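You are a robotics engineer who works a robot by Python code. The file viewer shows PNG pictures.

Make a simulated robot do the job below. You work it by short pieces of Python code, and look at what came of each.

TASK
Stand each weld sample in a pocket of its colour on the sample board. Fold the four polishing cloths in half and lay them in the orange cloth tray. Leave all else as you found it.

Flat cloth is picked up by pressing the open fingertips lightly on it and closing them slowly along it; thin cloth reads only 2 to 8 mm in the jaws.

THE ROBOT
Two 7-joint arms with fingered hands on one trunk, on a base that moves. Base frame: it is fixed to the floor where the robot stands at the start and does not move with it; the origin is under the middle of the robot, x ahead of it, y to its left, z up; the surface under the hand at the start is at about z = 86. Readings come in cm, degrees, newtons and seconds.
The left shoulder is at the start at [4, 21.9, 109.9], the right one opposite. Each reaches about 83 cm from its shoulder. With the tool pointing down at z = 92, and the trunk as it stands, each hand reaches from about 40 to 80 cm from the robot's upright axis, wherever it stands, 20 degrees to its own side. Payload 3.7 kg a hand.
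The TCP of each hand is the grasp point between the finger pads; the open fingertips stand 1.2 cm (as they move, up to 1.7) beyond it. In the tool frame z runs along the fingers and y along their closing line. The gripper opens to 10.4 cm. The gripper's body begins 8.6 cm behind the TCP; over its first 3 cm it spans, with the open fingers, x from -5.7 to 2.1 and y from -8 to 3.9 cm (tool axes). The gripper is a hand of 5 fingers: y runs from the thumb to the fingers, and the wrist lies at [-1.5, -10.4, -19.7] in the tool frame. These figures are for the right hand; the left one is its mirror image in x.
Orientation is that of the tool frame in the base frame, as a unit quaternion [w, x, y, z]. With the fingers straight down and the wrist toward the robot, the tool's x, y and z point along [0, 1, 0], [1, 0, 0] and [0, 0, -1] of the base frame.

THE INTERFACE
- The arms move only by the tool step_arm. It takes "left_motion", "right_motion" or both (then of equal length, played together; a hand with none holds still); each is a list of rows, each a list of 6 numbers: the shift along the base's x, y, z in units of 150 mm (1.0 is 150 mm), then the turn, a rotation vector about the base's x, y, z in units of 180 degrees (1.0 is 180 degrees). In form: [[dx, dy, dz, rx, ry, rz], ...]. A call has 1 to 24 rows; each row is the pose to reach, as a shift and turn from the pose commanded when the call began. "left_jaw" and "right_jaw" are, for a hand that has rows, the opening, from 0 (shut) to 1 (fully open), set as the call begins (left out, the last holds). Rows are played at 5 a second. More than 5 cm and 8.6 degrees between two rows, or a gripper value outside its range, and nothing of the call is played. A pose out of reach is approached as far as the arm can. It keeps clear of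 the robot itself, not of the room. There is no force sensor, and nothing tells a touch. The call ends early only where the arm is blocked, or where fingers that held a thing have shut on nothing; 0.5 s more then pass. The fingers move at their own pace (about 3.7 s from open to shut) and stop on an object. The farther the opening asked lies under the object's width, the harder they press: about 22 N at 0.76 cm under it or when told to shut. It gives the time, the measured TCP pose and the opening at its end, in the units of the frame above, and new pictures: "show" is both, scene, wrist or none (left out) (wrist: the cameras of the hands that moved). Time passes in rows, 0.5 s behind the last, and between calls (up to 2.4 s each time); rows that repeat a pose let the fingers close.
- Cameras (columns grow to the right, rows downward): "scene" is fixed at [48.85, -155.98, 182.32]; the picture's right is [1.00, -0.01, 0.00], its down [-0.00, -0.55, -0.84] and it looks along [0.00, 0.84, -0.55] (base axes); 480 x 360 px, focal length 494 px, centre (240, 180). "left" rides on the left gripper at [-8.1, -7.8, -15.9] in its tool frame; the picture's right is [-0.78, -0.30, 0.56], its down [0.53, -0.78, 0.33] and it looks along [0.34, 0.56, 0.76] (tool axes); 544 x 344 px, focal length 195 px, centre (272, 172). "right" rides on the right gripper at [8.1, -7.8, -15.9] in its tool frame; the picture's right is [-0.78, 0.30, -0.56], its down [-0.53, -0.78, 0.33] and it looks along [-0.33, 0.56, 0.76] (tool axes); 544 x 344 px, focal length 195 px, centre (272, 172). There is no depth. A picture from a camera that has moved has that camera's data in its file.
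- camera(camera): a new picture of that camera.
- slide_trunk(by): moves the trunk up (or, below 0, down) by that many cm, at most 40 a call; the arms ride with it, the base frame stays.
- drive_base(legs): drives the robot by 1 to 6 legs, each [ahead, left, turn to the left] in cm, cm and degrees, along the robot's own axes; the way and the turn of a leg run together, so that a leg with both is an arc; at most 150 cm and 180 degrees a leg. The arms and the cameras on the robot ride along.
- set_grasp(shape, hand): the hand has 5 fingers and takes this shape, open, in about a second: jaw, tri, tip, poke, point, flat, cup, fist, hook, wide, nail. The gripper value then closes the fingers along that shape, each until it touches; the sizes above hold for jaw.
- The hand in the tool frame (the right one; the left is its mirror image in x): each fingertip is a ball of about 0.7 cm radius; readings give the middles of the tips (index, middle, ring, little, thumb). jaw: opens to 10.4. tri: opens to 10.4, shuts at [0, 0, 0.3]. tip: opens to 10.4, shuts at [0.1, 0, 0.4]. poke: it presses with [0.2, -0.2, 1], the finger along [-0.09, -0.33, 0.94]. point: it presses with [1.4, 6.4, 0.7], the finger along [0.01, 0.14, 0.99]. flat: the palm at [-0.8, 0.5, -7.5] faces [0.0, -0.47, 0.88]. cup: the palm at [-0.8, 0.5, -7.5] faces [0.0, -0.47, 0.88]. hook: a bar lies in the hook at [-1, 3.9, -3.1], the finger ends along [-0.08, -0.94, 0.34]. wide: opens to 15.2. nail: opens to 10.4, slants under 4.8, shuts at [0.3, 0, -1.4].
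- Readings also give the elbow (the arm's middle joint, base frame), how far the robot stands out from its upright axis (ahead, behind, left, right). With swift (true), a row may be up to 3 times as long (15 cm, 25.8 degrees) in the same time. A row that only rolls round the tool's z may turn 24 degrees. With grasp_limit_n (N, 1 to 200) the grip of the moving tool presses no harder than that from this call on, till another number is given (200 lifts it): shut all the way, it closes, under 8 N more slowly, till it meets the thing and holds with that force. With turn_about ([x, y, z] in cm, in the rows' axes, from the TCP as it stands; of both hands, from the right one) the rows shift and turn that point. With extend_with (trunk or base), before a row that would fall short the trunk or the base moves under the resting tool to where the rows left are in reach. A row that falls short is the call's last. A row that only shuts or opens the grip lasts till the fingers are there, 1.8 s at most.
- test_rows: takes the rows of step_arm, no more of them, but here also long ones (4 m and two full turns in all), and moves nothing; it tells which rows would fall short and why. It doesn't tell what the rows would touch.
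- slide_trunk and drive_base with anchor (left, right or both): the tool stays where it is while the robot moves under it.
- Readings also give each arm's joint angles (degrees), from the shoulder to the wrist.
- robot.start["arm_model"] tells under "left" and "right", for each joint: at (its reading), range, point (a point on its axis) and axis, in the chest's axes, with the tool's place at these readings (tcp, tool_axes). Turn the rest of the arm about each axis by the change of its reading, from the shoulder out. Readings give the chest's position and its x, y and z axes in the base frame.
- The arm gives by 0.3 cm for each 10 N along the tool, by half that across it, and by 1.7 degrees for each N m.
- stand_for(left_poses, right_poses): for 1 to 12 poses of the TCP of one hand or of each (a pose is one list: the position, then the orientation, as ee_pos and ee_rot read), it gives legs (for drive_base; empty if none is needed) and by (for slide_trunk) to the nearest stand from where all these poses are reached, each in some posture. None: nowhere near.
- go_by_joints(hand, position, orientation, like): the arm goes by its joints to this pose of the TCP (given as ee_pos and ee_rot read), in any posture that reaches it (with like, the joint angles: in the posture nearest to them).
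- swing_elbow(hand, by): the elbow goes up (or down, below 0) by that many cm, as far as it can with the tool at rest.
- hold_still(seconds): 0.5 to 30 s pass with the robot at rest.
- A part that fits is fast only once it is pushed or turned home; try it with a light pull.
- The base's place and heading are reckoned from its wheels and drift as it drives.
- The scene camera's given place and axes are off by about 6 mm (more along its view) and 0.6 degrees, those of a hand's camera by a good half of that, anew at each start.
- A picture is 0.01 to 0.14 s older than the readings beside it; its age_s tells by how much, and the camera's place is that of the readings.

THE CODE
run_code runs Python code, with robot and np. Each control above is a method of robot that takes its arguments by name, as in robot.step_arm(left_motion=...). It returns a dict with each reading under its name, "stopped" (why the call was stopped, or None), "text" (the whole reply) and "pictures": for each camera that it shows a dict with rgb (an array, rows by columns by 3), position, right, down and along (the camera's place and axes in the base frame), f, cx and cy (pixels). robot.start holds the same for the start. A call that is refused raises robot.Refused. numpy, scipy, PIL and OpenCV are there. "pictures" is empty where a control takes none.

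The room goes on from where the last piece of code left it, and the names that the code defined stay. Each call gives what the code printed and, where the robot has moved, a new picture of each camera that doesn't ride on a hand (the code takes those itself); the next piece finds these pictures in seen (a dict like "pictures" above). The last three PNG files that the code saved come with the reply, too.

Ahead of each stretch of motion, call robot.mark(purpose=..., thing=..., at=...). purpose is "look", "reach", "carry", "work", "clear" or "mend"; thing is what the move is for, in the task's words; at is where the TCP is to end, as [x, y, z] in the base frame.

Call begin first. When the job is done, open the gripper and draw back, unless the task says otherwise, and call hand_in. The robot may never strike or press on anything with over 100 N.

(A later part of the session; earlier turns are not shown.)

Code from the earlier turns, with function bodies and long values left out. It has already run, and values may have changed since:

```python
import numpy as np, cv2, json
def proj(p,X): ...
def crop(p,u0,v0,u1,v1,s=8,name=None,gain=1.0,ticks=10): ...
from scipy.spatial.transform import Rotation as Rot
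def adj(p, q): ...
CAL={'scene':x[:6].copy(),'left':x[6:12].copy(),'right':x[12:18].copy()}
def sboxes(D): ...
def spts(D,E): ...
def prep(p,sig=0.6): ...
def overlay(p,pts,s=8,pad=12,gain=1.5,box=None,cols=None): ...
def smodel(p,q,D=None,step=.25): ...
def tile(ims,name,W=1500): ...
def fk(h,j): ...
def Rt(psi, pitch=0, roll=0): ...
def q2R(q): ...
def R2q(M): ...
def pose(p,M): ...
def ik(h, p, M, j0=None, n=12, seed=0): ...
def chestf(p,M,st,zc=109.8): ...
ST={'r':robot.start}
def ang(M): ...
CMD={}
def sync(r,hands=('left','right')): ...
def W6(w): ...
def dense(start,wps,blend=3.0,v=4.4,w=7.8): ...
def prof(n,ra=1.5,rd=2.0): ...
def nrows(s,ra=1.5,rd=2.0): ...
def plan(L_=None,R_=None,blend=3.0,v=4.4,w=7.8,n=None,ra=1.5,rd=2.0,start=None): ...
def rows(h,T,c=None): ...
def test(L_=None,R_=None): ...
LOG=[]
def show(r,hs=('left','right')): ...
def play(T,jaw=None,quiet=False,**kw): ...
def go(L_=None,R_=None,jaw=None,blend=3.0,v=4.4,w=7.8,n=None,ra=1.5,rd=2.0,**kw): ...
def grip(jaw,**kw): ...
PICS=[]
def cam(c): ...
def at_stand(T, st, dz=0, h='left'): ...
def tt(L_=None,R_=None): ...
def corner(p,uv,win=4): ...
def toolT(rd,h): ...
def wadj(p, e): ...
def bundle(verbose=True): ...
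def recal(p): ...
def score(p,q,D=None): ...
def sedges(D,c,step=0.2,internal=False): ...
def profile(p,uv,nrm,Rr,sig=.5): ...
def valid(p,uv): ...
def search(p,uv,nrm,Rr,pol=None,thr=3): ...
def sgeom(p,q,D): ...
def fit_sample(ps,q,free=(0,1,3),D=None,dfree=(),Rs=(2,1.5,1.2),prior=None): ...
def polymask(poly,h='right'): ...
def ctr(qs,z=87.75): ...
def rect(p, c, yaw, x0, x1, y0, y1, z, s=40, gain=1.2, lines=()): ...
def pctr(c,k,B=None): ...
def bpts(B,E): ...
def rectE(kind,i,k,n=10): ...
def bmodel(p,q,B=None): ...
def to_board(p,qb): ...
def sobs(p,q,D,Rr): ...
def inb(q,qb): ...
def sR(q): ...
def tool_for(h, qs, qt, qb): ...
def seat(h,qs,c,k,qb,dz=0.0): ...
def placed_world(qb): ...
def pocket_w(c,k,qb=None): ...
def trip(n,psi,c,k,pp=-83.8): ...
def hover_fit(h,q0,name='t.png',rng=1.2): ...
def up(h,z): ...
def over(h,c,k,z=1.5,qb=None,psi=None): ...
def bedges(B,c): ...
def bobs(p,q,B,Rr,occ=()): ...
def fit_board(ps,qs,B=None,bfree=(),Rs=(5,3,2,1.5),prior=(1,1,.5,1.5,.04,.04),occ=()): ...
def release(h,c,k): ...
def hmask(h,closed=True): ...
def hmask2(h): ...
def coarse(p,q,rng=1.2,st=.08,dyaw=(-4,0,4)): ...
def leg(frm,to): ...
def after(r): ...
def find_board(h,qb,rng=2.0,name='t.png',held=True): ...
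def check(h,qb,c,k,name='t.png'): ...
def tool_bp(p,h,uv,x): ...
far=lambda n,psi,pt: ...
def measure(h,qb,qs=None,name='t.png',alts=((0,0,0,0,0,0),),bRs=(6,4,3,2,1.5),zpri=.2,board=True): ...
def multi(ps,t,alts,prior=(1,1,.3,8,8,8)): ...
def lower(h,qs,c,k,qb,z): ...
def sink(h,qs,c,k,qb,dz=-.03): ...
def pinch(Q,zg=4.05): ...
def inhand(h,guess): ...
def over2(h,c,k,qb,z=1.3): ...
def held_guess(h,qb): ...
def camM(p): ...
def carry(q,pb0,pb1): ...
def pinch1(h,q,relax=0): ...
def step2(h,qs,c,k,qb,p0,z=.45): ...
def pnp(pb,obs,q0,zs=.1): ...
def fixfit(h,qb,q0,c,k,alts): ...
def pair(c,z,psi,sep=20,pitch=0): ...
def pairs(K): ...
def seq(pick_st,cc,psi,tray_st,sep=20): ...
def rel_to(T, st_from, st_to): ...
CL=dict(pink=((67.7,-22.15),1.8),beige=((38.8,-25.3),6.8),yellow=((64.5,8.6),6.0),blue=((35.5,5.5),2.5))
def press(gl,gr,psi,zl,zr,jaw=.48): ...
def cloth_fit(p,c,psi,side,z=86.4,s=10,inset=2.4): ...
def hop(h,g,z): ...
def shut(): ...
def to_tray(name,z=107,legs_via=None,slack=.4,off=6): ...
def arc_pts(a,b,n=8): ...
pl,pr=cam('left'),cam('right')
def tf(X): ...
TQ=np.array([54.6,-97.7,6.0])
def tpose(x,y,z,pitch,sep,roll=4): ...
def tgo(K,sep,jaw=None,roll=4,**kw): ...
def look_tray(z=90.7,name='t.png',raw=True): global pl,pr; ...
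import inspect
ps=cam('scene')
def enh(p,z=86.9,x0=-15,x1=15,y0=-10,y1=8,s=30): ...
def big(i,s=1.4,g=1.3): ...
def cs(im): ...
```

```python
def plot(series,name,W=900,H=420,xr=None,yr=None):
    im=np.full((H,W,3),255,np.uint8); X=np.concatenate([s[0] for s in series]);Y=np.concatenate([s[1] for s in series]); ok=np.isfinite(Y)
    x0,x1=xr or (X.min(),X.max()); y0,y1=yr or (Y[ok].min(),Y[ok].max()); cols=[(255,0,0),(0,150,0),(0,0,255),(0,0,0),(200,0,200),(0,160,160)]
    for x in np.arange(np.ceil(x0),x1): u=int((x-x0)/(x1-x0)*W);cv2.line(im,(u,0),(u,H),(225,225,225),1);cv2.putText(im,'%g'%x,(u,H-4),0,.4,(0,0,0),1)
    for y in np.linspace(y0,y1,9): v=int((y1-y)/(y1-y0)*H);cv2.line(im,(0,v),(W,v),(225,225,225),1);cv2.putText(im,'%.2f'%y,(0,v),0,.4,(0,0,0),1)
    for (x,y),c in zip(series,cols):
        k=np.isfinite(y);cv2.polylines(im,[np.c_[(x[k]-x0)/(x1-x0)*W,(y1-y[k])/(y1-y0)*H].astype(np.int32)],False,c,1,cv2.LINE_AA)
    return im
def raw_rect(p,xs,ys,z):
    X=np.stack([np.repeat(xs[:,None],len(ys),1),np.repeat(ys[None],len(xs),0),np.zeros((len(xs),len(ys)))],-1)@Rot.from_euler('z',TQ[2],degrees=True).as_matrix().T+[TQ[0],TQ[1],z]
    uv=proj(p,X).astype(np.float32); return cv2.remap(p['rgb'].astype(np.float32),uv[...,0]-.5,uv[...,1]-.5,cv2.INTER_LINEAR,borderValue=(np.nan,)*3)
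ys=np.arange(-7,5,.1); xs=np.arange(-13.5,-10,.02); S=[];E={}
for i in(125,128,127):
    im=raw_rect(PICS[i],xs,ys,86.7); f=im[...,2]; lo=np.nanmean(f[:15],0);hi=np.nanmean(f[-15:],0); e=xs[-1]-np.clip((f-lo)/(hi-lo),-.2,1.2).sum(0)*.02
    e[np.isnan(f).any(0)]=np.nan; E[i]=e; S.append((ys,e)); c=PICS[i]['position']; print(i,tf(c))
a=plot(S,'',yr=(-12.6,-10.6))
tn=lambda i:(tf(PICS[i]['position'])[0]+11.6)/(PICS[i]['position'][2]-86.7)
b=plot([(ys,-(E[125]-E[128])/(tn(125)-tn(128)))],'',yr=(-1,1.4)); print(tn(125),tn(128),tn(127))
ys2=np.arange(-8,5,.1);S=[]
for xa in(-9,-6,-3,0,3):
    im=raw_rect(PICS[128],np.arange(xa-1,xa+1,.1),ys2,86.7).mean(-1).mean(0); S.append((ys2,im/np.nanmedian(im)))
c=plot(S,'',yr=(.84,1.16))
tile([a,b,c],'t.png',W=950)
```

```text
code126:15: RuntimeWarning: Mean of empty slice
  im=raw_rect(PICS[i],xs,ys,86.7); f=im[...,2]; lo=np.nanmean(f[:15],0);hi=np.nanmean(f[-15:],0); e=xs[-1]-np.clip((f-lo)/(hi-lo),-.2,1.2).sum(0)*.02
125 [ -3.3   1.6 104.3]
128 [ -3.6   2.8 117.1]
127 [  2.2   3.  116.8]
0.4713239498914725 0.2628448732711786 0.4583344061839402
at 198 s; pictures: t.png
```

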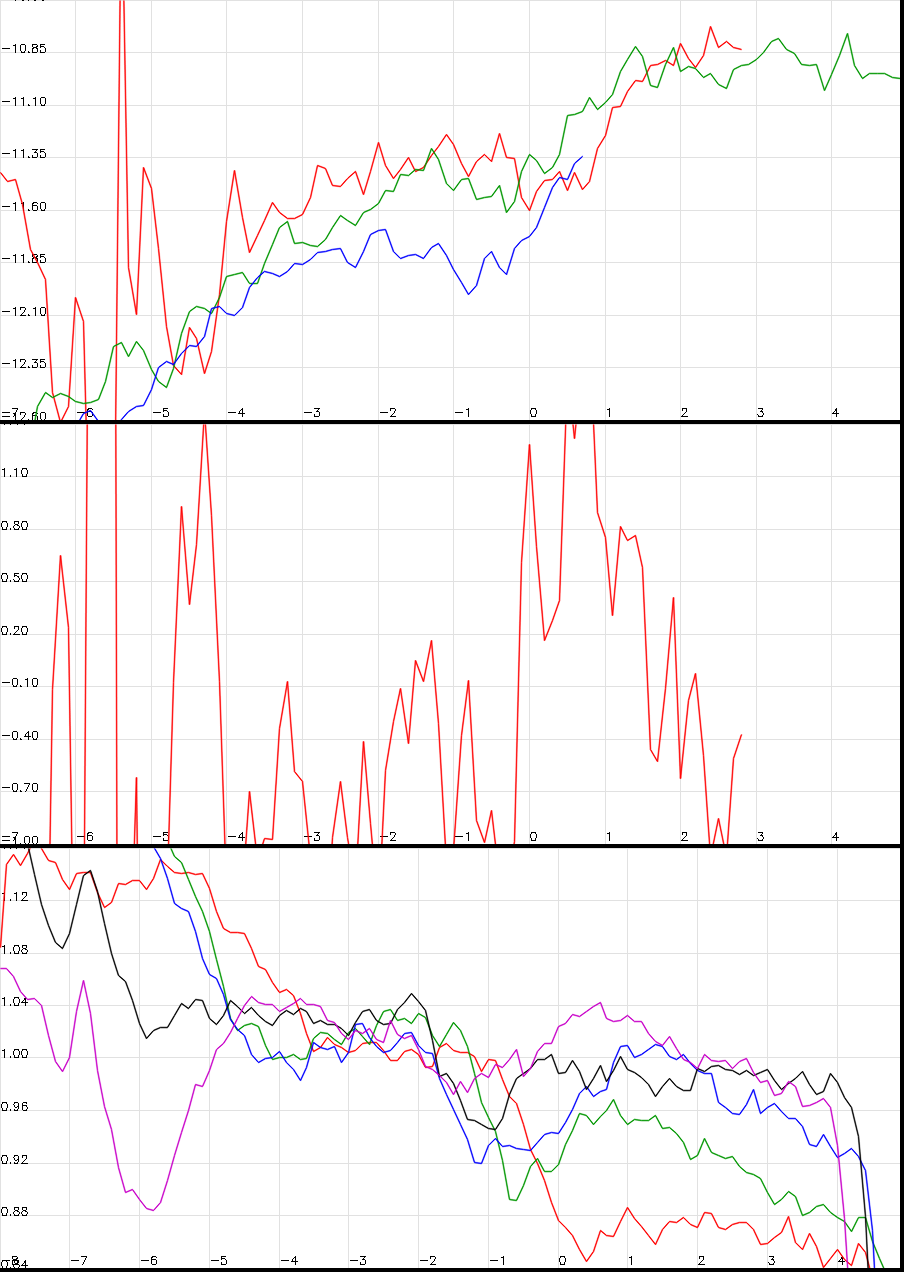

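```python
for r in LOG[-22:]:
    if r['time']>158 and r['time']<186:
        print('t',r['time'],r['robot x, y, heading'])
        for h in('left','right'): print('  ',h,r[h+'_ee_pos'],ang(q2R(r[h+'_ee_rot'])).round(1),r[h+'_width'],r[h+'_fingertips'])
for h in('left','right'): print([j['range'] for j in robot.start['arm_model'][h]['joints']] if 'joints' in robot.start['arm_model'][h] else robot.start['arm_model'][h].keys())
```

```text
t 158.7 [14.08, -26.64, -34.6]
   left [68.1, -51.69, 98.99] [-34.6  -0.   -0.3] 2.81 [[-0.9, 2.17, 0.42], [0.89, 2.16, 0.43], [2.5, -0.88, -5.52], [3.64, -0.74, -6.24], [0.02, -2.27, 0.31]]
   right [56.75, -68.17, 98.92] [-34.7  -0.1   0.2] 3.06 [[0.96, 2.15, 0.42], [-0.8, 2.17, 0.35], [-2.47, -0.72, -5.64], [-3.6, -0.86, -6.18], [0.02, -2.2, 0.39]]
t 163.1 [9.01, -24.11, 1.6]
   left [67.34, -12.61, 99.03] [ 1.3 -0.1  0.2] 9.72 [[-0.58, 5.75, 0.23], [1.03, 5.94, 0.31], [2.74, 6.0, -0.07], [4.3, 5.71, -1.89], [-0.05, -6.02, 0.14]]
   right [67.89, -32.64, 99.04] [1.3 0.  0.2] 9.79 [[0.6, 5.36, 0.37], [-1.09, 5.94, 0.41], [-2.7, 5.84, 0.1], [-4.34, 5.67, -1.94], [0.07, -6.01, 0.23]]
t 168.2 [9.01, -24.1, 1.6]
   left [66.81, -12.8, 87.38] [1.6 1.  0.1] 4.93 [[-0.52, 3.18, 0.41], [1.17, 3.16, 0.39], [2.76, 3.26, 0.02], [4.16, 3.46, -1.2], [-0.01, -3.24, 0.34]]
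   right [67.6, -32.71, 87.42] [1.8 0.7 0.1] 5.0 [[0.59, 3.22, 0.34], [-1.17, 3.22, 0.48], [-2.69, 3.33, 0.16], [-4.19, 3.5, -1.29], [0.0, -3.26, 0.33]]
t 169.7 [9.0, -24.1, 1.6]
   left [67.47, -13.21, 87.19] [ 1.6  1.1 -0. ] 4.93 [[-0.52, 3.18, 0.41], [1.17, 3.16, 0.39], [2.76, 3.26, 0.02], [4.16, 3.46, -1.2], [-0.01, -3.24, 0.34]]
   right [68.24, -32.33, 87.41] [1.8 0.7 0.2] 5.04 [[0.59, 3.22, 0.34], [-1.17, 3.22, 0.48], [-2.69, 3.33, 0.16], [-4.19, 3.5, -1.29], [0.02, -3.43, 0.3]]
t 170.4 [9.0, -24.1, 1.6]
   left [67.5, -13.2, 87.14] [ 1.6  1.  -0. ] 5.04 [[-0.52, 3.18, 0.41], [1.02, 3.21, 0.26], [2.76, 3.26, 0.02], [4.16, 3.46, -1.2], [-0.01, -3.24, 0.34]]
   right [68.2, -32.34, 87.4] [1.8 0.7 0.1] 5.04 [[0.59, 3.22, 0.34], [-1.17, 3.22, 0.48], [-2.69, 3.33, 0.16], [-4.19, 3.5, -1.29], [0.04, -3.27, 0.39]]
t 173.3 [9.0, -24.11, 1.6]
   left [67.53, -13.39, 87.17] [ 1.6  1.2 -0.3] 0.0 [[-0.53, 0.2, 0.36], [0.95, 0.04, 0.28], [2.74, 0.0, 0.08], [4.32, 0.22, -1.16], [0.04, -1.05, 0.11]]
   right [68.25, -32.33, 87.4] [1.8 0.9 0.2] 0.0 [[0.5, -0.12, 0.16], [-0.83, -0.29, 0.2], [-2.71, -0.12, 0.06], [-4.29, 0.2, -1.22], [0.08, -1.33, 0.21]]
t 177.4 [9.0, -24.1, 1.6]
   left [67.5, -13.2, 105.5] [1.8 1.1 0.2] 0.0 [[-0.59, 0.29, 0.45], [1.31, -0.06, 0.4], [2.74, 0.0, 0.08], [4.32, 0.22, -1.16], [0.06, -0.89, 0.09]]
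   right [68.17, -32.33, 105.53] [ 1.8  0.8 -0. ] 0.0 [[0.57, -0.19, 0.31], [-0.82, -0.36, 0.32], [-2.71, -0.12, 0.06], [-4.29, 0.2, -1.22], [0.07, -1.36, 0.11]]
t 181.7 [9.01, -24.1, 1.6]
   left [71.89, -13.49, 105.96] [-40.3   4.9  -0.1] 0.0 [[-0.59, 0.29, 0.45], [1.2, -0.13, 0.4], [2.74, 0.0, 0.08], [4.32, 0.22, -1.16], [-0.13, -0.9, 0.1]]
   right [59.67, -27.76, 105.98] [-40.1   5.1  -0.2] 0.0 [[0.55, -0.25, 0.17], [-0.82, -0.36, 0.32], [-2.71, -0.12, 0.06], [-4.29, 0.2, -1.22], [0.03, -1.27, 0.19]]
t 184.9 [11.92, -67.36, -40.6]
   left [65.49, -101.82, 105.96] [-82.4   5.2  -0.1] 0.0 [[-0.53, 0.37, 0.56], [1.21, -0.17, 0.46], [2.74, 0.0, 0.08], [4.32, 0.22, -1.16], [-0.05, -0.81, 0.13]]
   right [46.83, -104.21, 105.93] [-82.4   5.   -0.2] 0.0 [[0.55, -0.25, 0.17], [-0.82, -0.36, 0.32], [-2.71, -0.12, 0.06], [-4.29, 0.2, -1.22], [0.01, -1.17, 0.26]]
dict_keys(['at', 'range', 'point', 'axis', 'slides', 'tcp', 'tool_axes'])
dict_keys(['at', 'range', 'point', 'axis', 'slides', 'tcp', 'tool_axes'])
at 198 s; pictures: none, as the robot has not moved
```

```python
def pr2(c,z,psi,sep=20,pl_=1.3,pr_=2.2,roll=2):
    l,r_=pair(c,z,psi,sep); l[4]=pl_;r_[4]=pr_;l[5]=-roll;r_[5]=roll; return l,r_
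b0=ST['r']['robot x, y, heading']
c,yaw=CL['beige']; psi=yaw-90; SB=(-4.2,-1.0,-40.6)
K=[pr2(c,99.5,psi),pr2(c,87,psi),pr2(c,100,psi,roll=4),pr2(c,108,psi,19.8,4,4,roll=4)]
print(tt(at_stand([k[0] for k in K],SB),at_stand([k[1] for k in K],SB)))
print(np.round(at_stand(K[0],SB),1), leg(b0,SB))
print(robot.start['arm_model']['right']['range'])
print(arc_pts(b0,SB))
```

```text
every row is in reach
[[ 64.8 -90.5  99.5 -83.2   1.3  -2. ]
 [ 45.  -92.8  99.5 -83.2   2.2   2. ]] [-55.42, 39.89, 0.0]
[[-66.0, 170.0], [-23.0, 147.0], [-147.0, 147.0], [2.0, 144.0], [-164.0, 164.0], [-115.0, 115.0], [-172.0, 172.0]]
[[ 11.9 -67.4 -40.6  16.8]
 [  9.6 -57.9 -40.6  18.1]
 [  7.3 -48.4 -40.6  19.4]
 [  5.  -38.9 -40.6  20.7]
 [  2.7 -29.4 -40.6  21.9]
 [  0.4 -20.  -40.6  23.2]
 [ -1.9 -10.5 -40.6  24.5]
 [ -4.2  -1.  -40.6  25.8]]
at 198 s; pictures: scene
```

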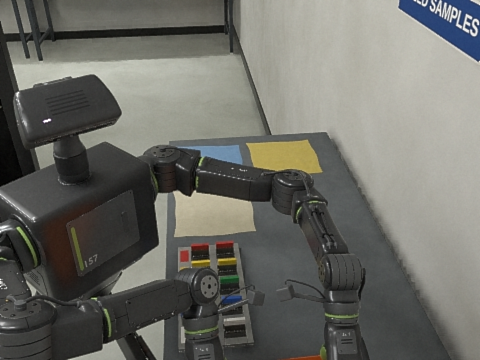

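```python
def to_cloth(name,stand,psi,z=99.5,via=(),jaw=.48,mid=None):
    global pl,pr
    c,yaw=CL[name]; b0=ST['r']['robot x, y, heading']; P_=pr2(c,z,psi)
    robot.mark(purpose='reach',thing=name+' polishing cloth',at=[round(P_[0][0],1),round(P_[0][1],1),87.0])
    l,r_=rel_to(P_,b0,stand)
    if mid is None: T=plan([l],[r_],v=3.6,ra=2,rd=2)
    else: T=mid
    s=tt(T['left'],T['right']);assert 'every' in s,s
    play(T,{'left':jaw,'right':jaw},quiet=True)
    pts_=[b0]+list(via)+[stand]; r=robot.drive_base(legs=[leg(a,b) for a,b in zip(pts_[:-1],pts_[1:])]);after(r)
    pl,pr=cam('left'),cam('right')
    tile([pl['rgb'],pr['rgb']]+[rect(p,c,psi,-16,16,-16,16,86.4,20,lines=[(-12.5,-12.5,12.5,-12.5),(12.5,-12.5,12.5,12.5),(12.5,12.5,-12.5,12.5),(-12.5,12.5,-12.5,-12.5)]) for p in(pl,pr)],'t.png',W=1300)
to_cloth('beige',SB,psi)
gl=cloth_fit(pl,c,psi,1);gr=cloth_fit(pr,c,psi,-1);print(np.linalg.norm(gl-gr))
```

```text
left pos [49.33, -24.52, 99.51] ang [-83.4   1.1  -2.1] cmd [ 49.33 -24.52  99.51 -83.44   1.14  -2.13] w 4.82 j [84.1, 49.6, -83.1, 94.0, 87.1, -54.4, 2.0] elb [45.49, 15.49, 117.91]
right pos [29.58, -26.77, 99.52] ang [-83.4   2.1   2.1] cmd [ 29.58 -26.77  99.52 -83.39   2.07   2.06] w 4.82 j [105.0, -0.4, -105.3, 103.8, -103.1, 102.6, -35.2] elb [9.81, -38.9, 127.7]
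t 204.1 stopped None chest [-3.13, -1.29, 119.92] base [-3.51, -1.07, -40.9]
[-43.6, 3.5] [62.0, 32.0, 52.0, 28.0]
side 1 edge 12.95 far/near [[13.05, -11.85], [13.15, -11.65], [13.25, -11.45]] len [24.9 24.8 24.7] grip [ 49.36 -24.8 ]
side -1 edge -12.15 far/near [[12.55, nan], [12.55, -11.85], [12.65, -11.95]] len [ nan 24.4 24.6] grip [nan nan]
nan
at 204 s; pictures: scene, t.png
```

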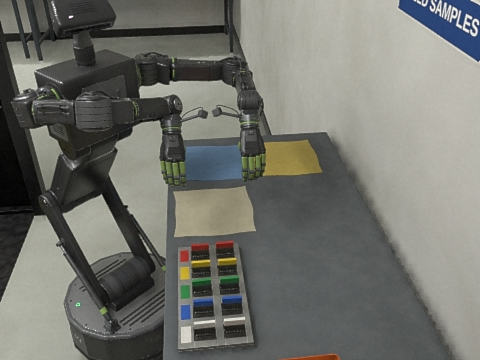

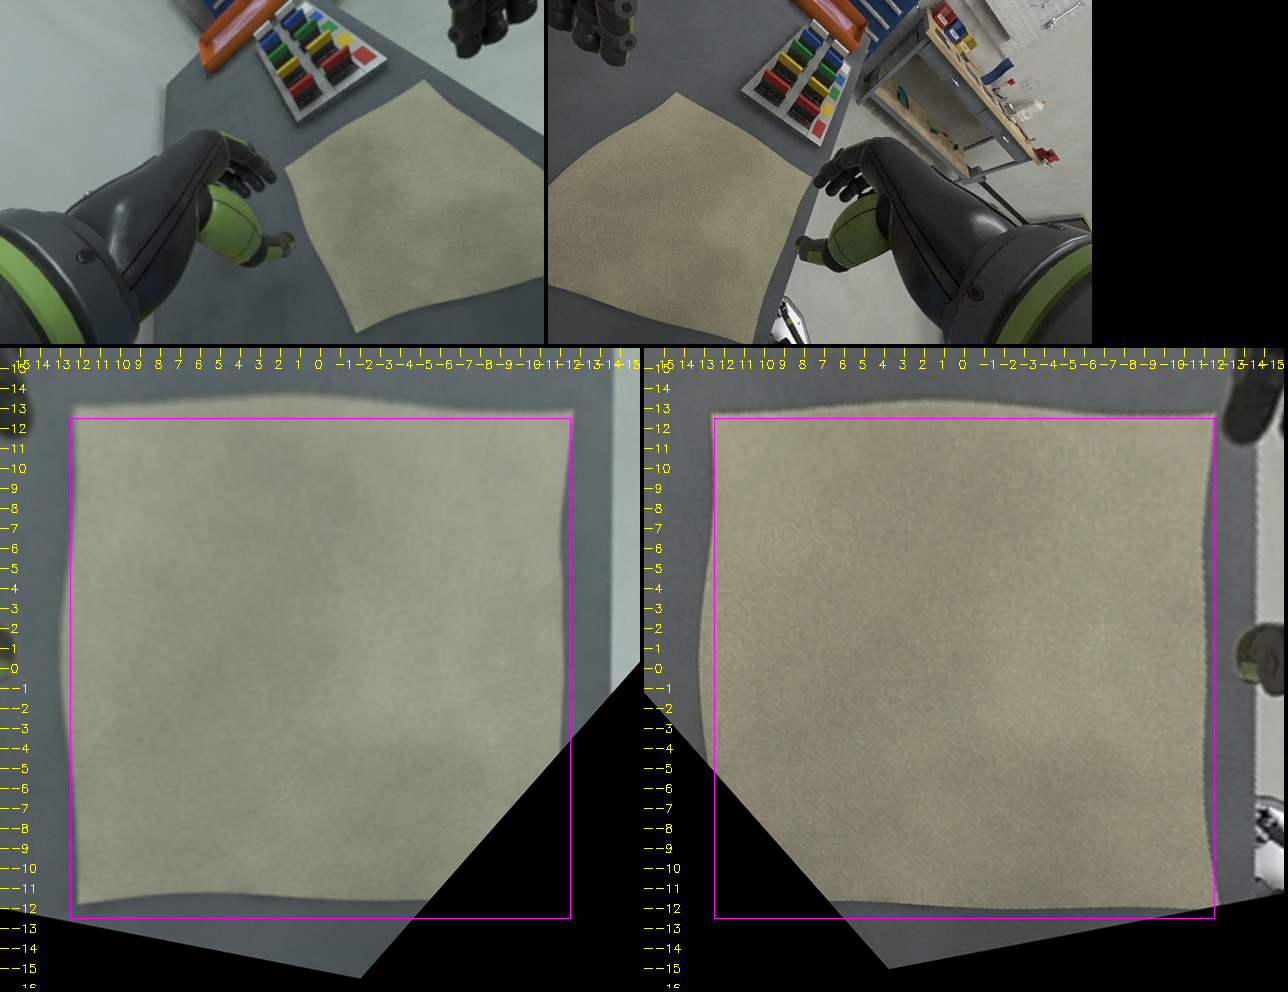

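```python
src=inspect.getsource(cloth_fit).replace("x=res_.mean()","x=np.nanmean(res_,0).mean()"); exec(src)
gl=cloth_fit(pl,c,psi,1);gr=cloth_fit(pr,c,psi,-1);print(np.linalg.norm(gl-gr))
def press(gl,gr,psi,zl,zr,pl_=1.3,pr_=2.2,roll=2):
    assert 19.4<np.linalg.norm(gl-gr)<21.2
    T=plan([[gl[0],gl[1],92,psi,pl_,-roll],[gl[0],gl[1],zl+.8,psi,pl_,-roll]],[[gr[0],gr[1],92,psi,pr_,roll],[gr[0],gr[1],zr+.8,psi,pr_,roll]],blend=2,n=6)
    for h in T: T[h]=np.vstack([T[h]]+[T[h][-1]-[0,0,d,0,0,0] for d in(.35,.62,.8)])
    r=play(T,grasp_limit_n=200)
    for h in T: print(h,'dz',round(r[h+'_ee_pos'][2]-CMD[h][2],2),r[h+'_fingertips'])
    return r
r=press(gl,gr,psi,86.85,87.1)
pl,pr=cam('left'),cam('right'); tile([big(-2),big(-1)],'t.png',W=1540)
```

```text
side 1 edge 12.95 far/near [[13.05, -11.85], [13.15, -11.65], [13.25, -11.45]] len [24.9 24.8 24.7] grip [ 49.36 -24.8 ]
side -1 edge -12.15 far/near [[12.55, nan], [12.55, -11.85], [12.65, -11.95]] len [ nan 24.4 24.6] grip [ 29.16 -26.79]
20.304106385436203
left pos [49.38, -24.85, 87.16] ang [-83.2   1.3  -1.8] cmd [ 49.36 -24.8   86.85 -83.2    1.3   -2.  ] w 4.9 j [71.9, 46.5, -87.8, 88.1, 79.4, -40.5, 0.1] elb [44.79, 14.5, 112.88]
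right pos [29.13, -26.76, 87.44] ang [-83.5   1.9   2.4] cmd [ 29.16 -26.79  87.1  -83.2    2.2    2.  ] w 4.97 j [87.1, -1.5, -112.1, 99.5, -120.0, 100.4, -31.6] elb [10.79, -39.12, 117.71]
t 206.3 stopped None chest [-3.27, -1.23, 119.97] base [-3.51, -1.07, -40.9]
left dz 0.31 [[-0.59, 3.24, 0.35], [1.07, 3.27, 0.36], [2.79, 3.16, 0.06], [4.25, 3.49, -1.26], [0.02, -3.33, 0.3]]
right dz 0.34 [[0.59, 3.25, 0.37], [-1.15, 3.21, 0.35], [-2.76, 3.15, 0.04], [-4.31, 3.37, -1.18], [0.0, -3.33, 0.31]]
at 206 s; pictures: scene, t.png
```

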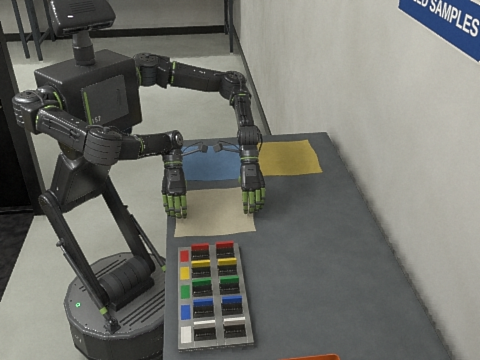

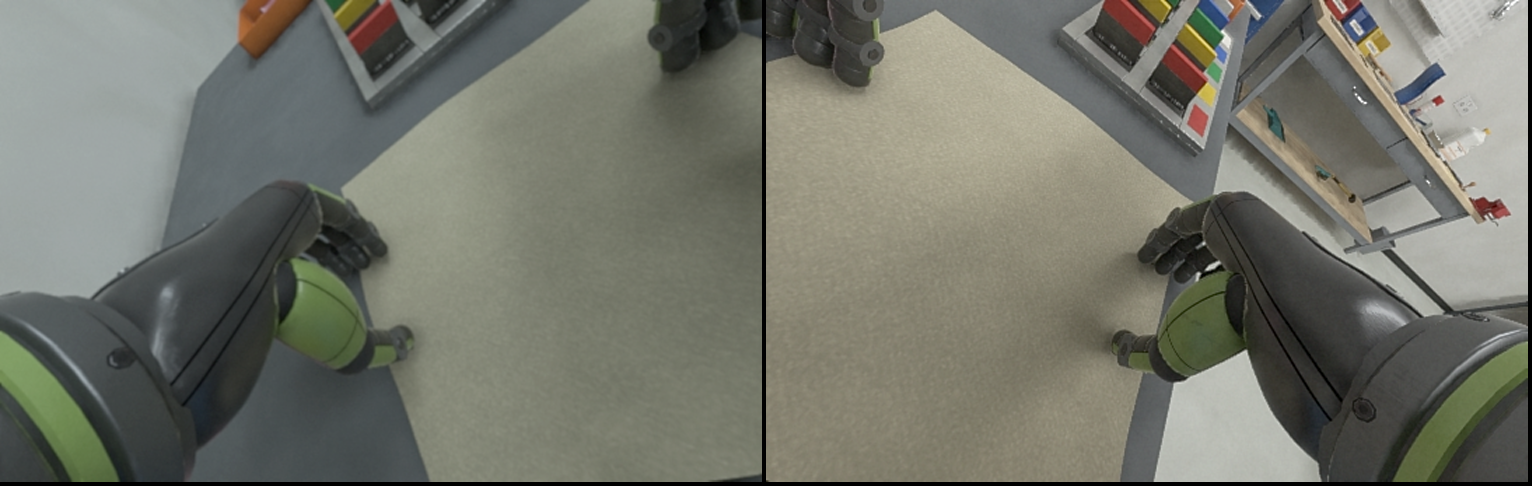

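```python
pl0,pr0=pl,pr
r=shut()
pl,pr=cam('left'),cam('right')
SQ=[(-12.5,-12.5,12.5,-12.5),(12.5,-12.5,12.5,12.5),(12.5,12.5,-12.5,12.5),(-12.5,12.5,-12.5,-12.5)]
tile([big(-2),big(-1)]+[rect(p,c,psi,-16,16,-16,16,86.4,20,lines=SQ) for p in(pl,pr)],'t.png',W=1540)
ps=cam('scene'); tile([rect(q,c,psi,-16,16,-16,16,86.4,20,lines=SQ) for q in (adj(LOG[-3]['pictures']['scene'],CAL['scene']),ps)],'u.png')
```

```text
STOPPED time: 209.6
left_ee_pos: [49.41, -24.81, 87.17]
left_ee_rot: [0.011, 0.998, 0.06, -0.016]
left_width: 0.0
left_shape: jaw
left_fingertips: [[-0.55, 0.18, 0.37], [1.19, 1.47, 0.35], [2.69, 0.04, 0.1], [4.33, 0.22, -1.12], [0.3, -0.34, 0.31]]
left_joint angles: [72.0, 46.5, -87.7, 88.2, 79.4, -40.6, 0.2]
left_elbow: [44.79, 14.5, 112.88]
right_ee_pos: [29.21, -26.71, 87.44]
right_ee_rot: [0.018, 0.998, 0.058, 0.021]
right_width: 0.0
right_shape: jaw
right_fingertips: [[0.57, -0.18, 0.25], [-0.75, -0.16, 0.26], [-2.81, -0.05, 0.11], [-4.26, 0.2, -1.23], [-0.14, -1.31, 0.07]]
right_joint angles: [87.1, -1.9, -112.3, 99.3, -120.0, 100.7, -31.5]
right_elbow: [10.89, -38.89, 117.71]
left joints allow a turn about the tool's z of: [90.0, -180.0]
right joints allow a turn about the tool's z of: [240.0, -130.0]
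trunk travel left (down, up): [-43.7, 3.4]
robot x, y, heading: [-3.51, -1.07, -40.9]
stands out: [61.0, 32.0, 51.0, 28.0]
chest position: [-3.19, -1.24, 119.96]
chest axes: [[0.755, -0.6557, -0.002], [0.6557, 0.755, -0.0016], [0.0025, -0.0001, 1.0]]
stopped in row 2 (left hand): the held thing left the tool; the commanded pose is now the measured one
Traceback (most recent call last):
  File "code131", line 3, in <module>
    r=shut()
  File "code103", line 4, in shut
    r=play({h:np.array([CMD[h]]*2) for h in('left','right')},{'left':0,'right':0})
  File "code11", line 62, in play
    print('STOPPED',r['text']); sync(r,tuple(T)); raise RuntimeError('stopped')
                                                  ^^^^^^^^^^^^^^^^^^^^^^^^^^^^^
RuntimeError: stopped
at 210 s; pictures: scene
```

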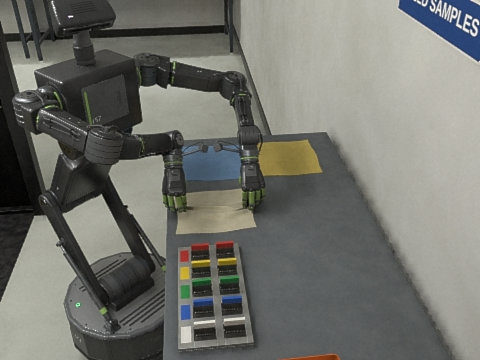

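```python
pl,pr=cam('left'),cam('right')
SQ=[(-12.5,-12.5,12.5,-12.5),(12.5,-12.5,12.5,12.5),(12.5,12.5,-12.5,12.5),(-12.5,12.5,-12.5,-12.5)]
tile([big(-2),big(-1),crop(pl,220,160,340,270,6,gain=1.4),crop(pr,204,160,324,270,6,gain=1.4)],'t.png',W=1540)
sc0=[r for r in LOG if r['pictures'] and 'scene' in r['pictures']][-1]['pictures']['scene']
ps=cam('scene'); tile([rect(q,c,psi,-16,16,-16,16,86.4,20,lines=SQ) for q in (adj(sc0,CAL['scene']),ps,pl,pr)],'u.png',W=1300)
```

```text
at 210 s; pictures: t.png, u.png
```

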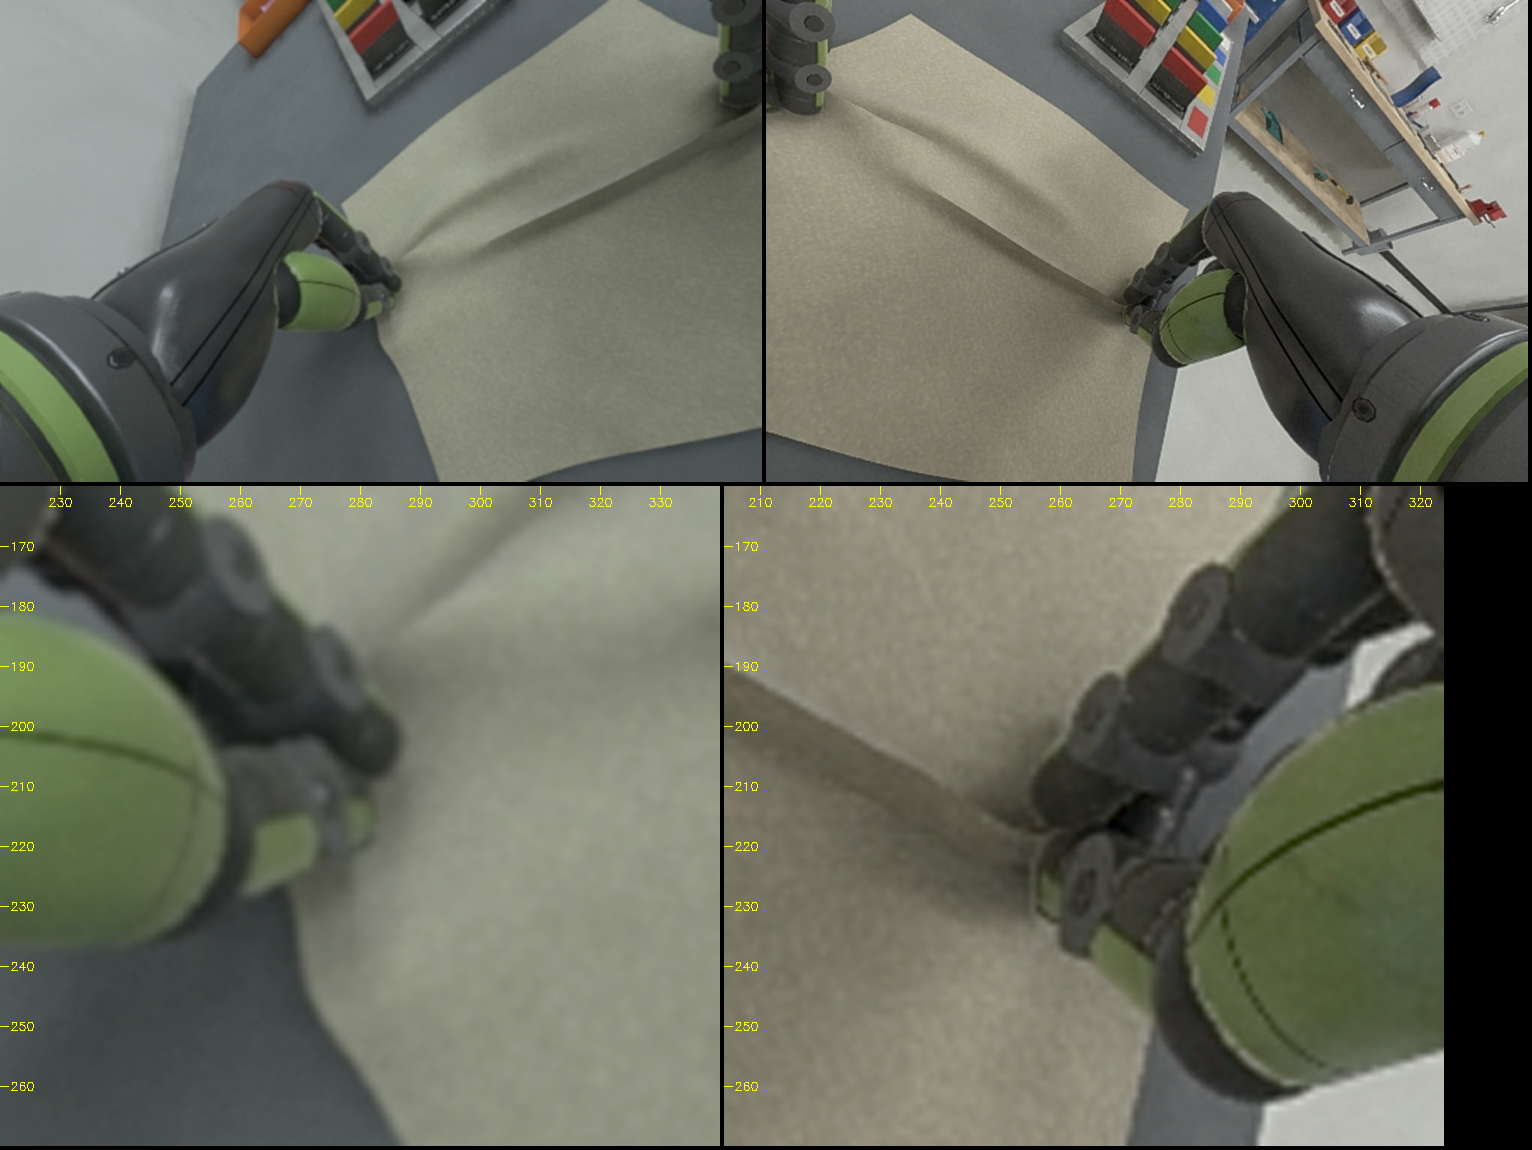

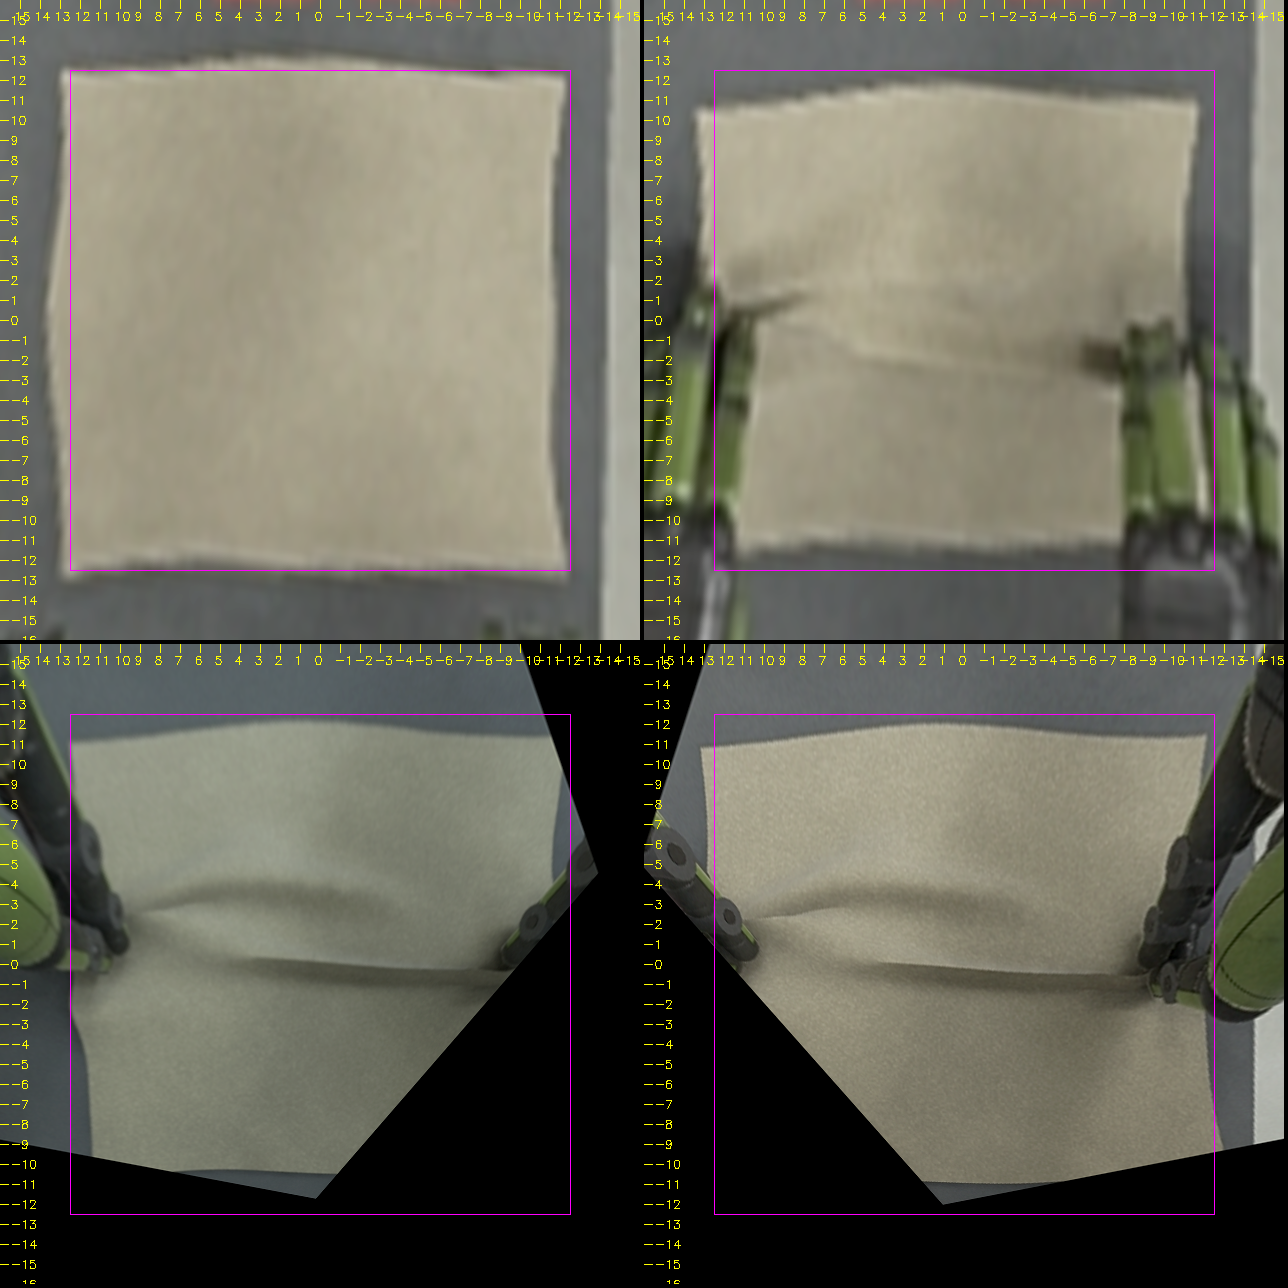

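```python
robot.mark(purpose='work',thing='beige polishing cloth (fold in half)',at=[49.4,-24.8,107.5])
r=go([up('left',91.3)],[up('right',91.5)],v=1.4,ra=2,rd=1.5)
print(r['left_fingertips'],r['right_fingertips'])
pl,pr=cam('left'),cam('right'); ps=cam('scene')
tile([big(-3),big(-2),crop(pl,220,160,340,270,6,gain=1.4),crop(ps,150,160,280,250,6,gain=1.2)],'t.png',W=1540)
```

```text
left pos [49.38, -24.84, 91.17] ang [-83.1   1.1  -1.9] cmd [ 49.41 -24.81  91.3  -83.1    1.15  -1.91] w 0.0 j [75.4, 47.9, -85.7, 91.3, 80.8, -45.3, 1.6] elb [45.11, 15.0, 114.4]
right pos [29.19, -26.8, 91.44] ang [-83.4   2.3   2.2] cmd [ 29.21 -26.71  91.5  -83.39   2.2    2.28] w 0.0 j [91.4, -0.7, -108.5, 102.3, -116.0, 103.6, -32.6] elb [10.61, -39.4, 120.1]
t 211.1 stopped None chest [-3.09, -1.32, 119.98] base [-3.51, -1.07, -40.9]
[[-0.59, -0.25, 0.3], [1.19, 1.47, 0.35], [2.76, 0.16, -0.01], [4.36, 0.42, -1.24], [0.44, 0.12, 0.05]] [[0.57, -0.18, 0.25], [-0.77, -0.12, 0.37], [-2.81, -0.05, 0.11], [-4.26, 0.2, -1.23], [-0.14, -1.31, 0.07]]
at 211 s; pictures: scene, t.png
```

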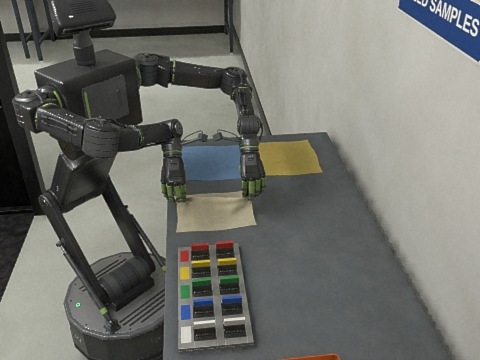

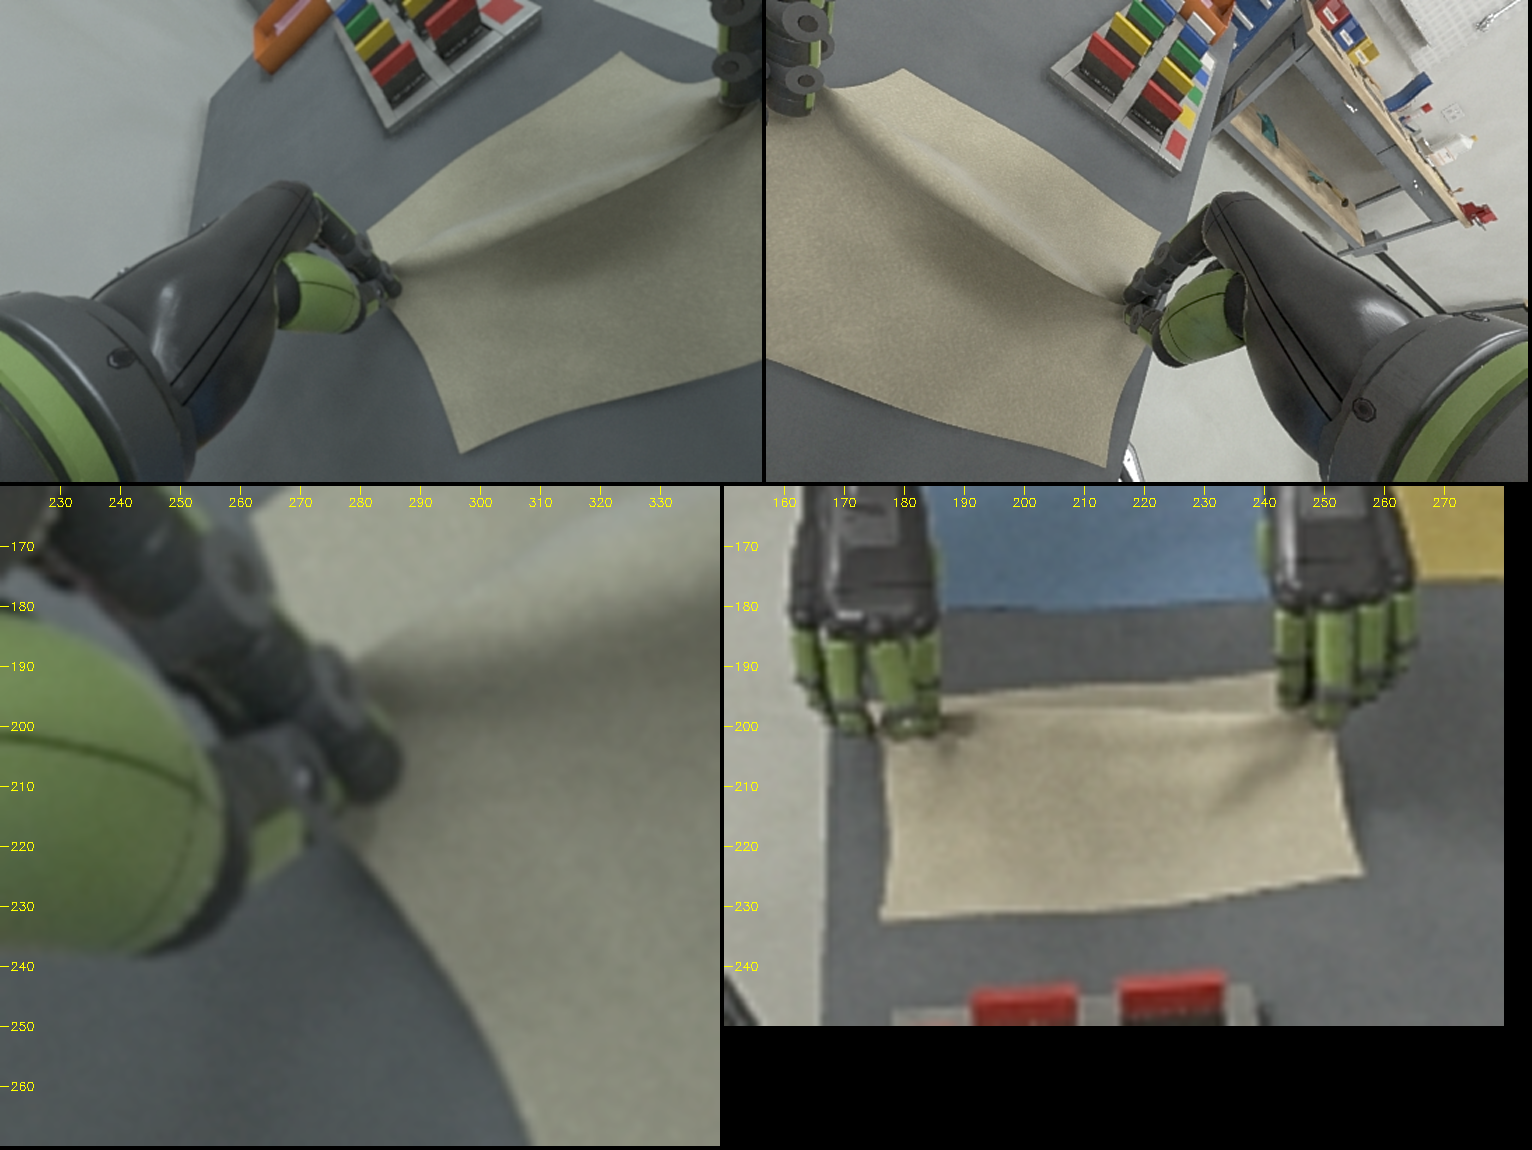

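```python
tile([rect(q,c,psi,-14,14,-16,16,86.4,22) for q in (pl,pr)],'t.png',W=1500)
r=ST['r']
def cf(X): return np.r_[Rot.from_euler('z',-psi,degrees=True).apply([X[0]-c[0],X[1]-c[1],0])[:2],X[2]].round(2)
for h in('left','right'):
    M=q2R(r[h+'_ee_rot']); print(h,[cf(np.array(r[h+'_ee_pos'])+M@np.array(t)).tolist() for t in r[h+'_fingertips']])
```

```text
left [[0.55, 9.96, 90.88], [2.27, 11.74, 90.81], [0.95, 13.32, 91.09], [1.19, 14.96, 92.27], [0.92, 11.0, 91.11]]
right [[0.18, -9.14, 91.2], [0.25, -10.48, 91.04], [0.3, -12.52, 91.22], [0.49, -14.02, 92.52], [-0.95, -9.85, 91.31]]
at 211 s; pictures: t.png
```

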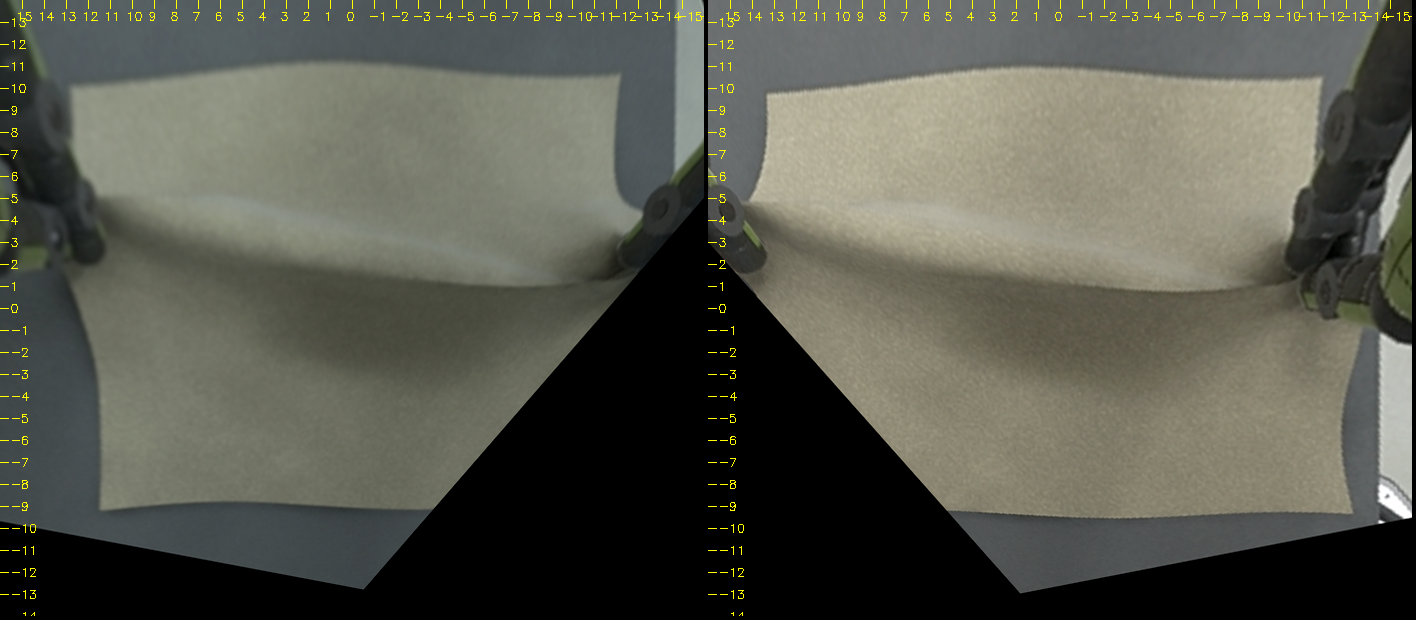

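```python
r=go([up('left',108)],[up('right',108)],v=2.8,ra=2,rd=2.5)
print(r['left_fingertips'],r['right_fingertips'])
pl,pr=cam('left'),cam('right'); ps=cam('scene')
tile([big(-3),big(-2),crop(ps,140,120,290,250,7,gain=1.2)],'t.png',W=1540)
```

```text
left pos [49.45, -24.88, 107.87] ang [-83.    1.2  -1.7] cmd [ 49.41 -24.81 108.   -83.1    1.15  -1.91] w 0.0 j [91.8, 47.8, -78.7, 92.1, 91.3, -64.4, 3.1] elb [45.6, 14.5, 121.09]
right pos [29.19, -26.77, 107.88] ang [-83.4   2.5   2.4] cmd [ 29.21 -26.71 108.   -83.39   2.2    2.28] w 0.0 j [119.1, 0.9, -102.9, 103.5, -91.0, 101.4, -40.1] elb [7.19, -37.61, 135.0]
t 214.5 stopped None chest [-3.1, -1.31, 119.96] base [-3.51, -1.07, -40.9]
[[-0.59, -0.25, 0.3], [1.19, 1.47, 0.35], [2.76, 0.16, -0.01], [4.36, 0.42, -1.24], [0.44, 0.12, 0.05]] [[0.57, -0.18, 0.25], [-0.77, -0.12, 0.37], [-2.81, -0.05, 0.11], [-4.26, 0.2, -1.23], [-0.14, -1.31, 0.07]]
at 214 s; pictures: scene, t.png
```

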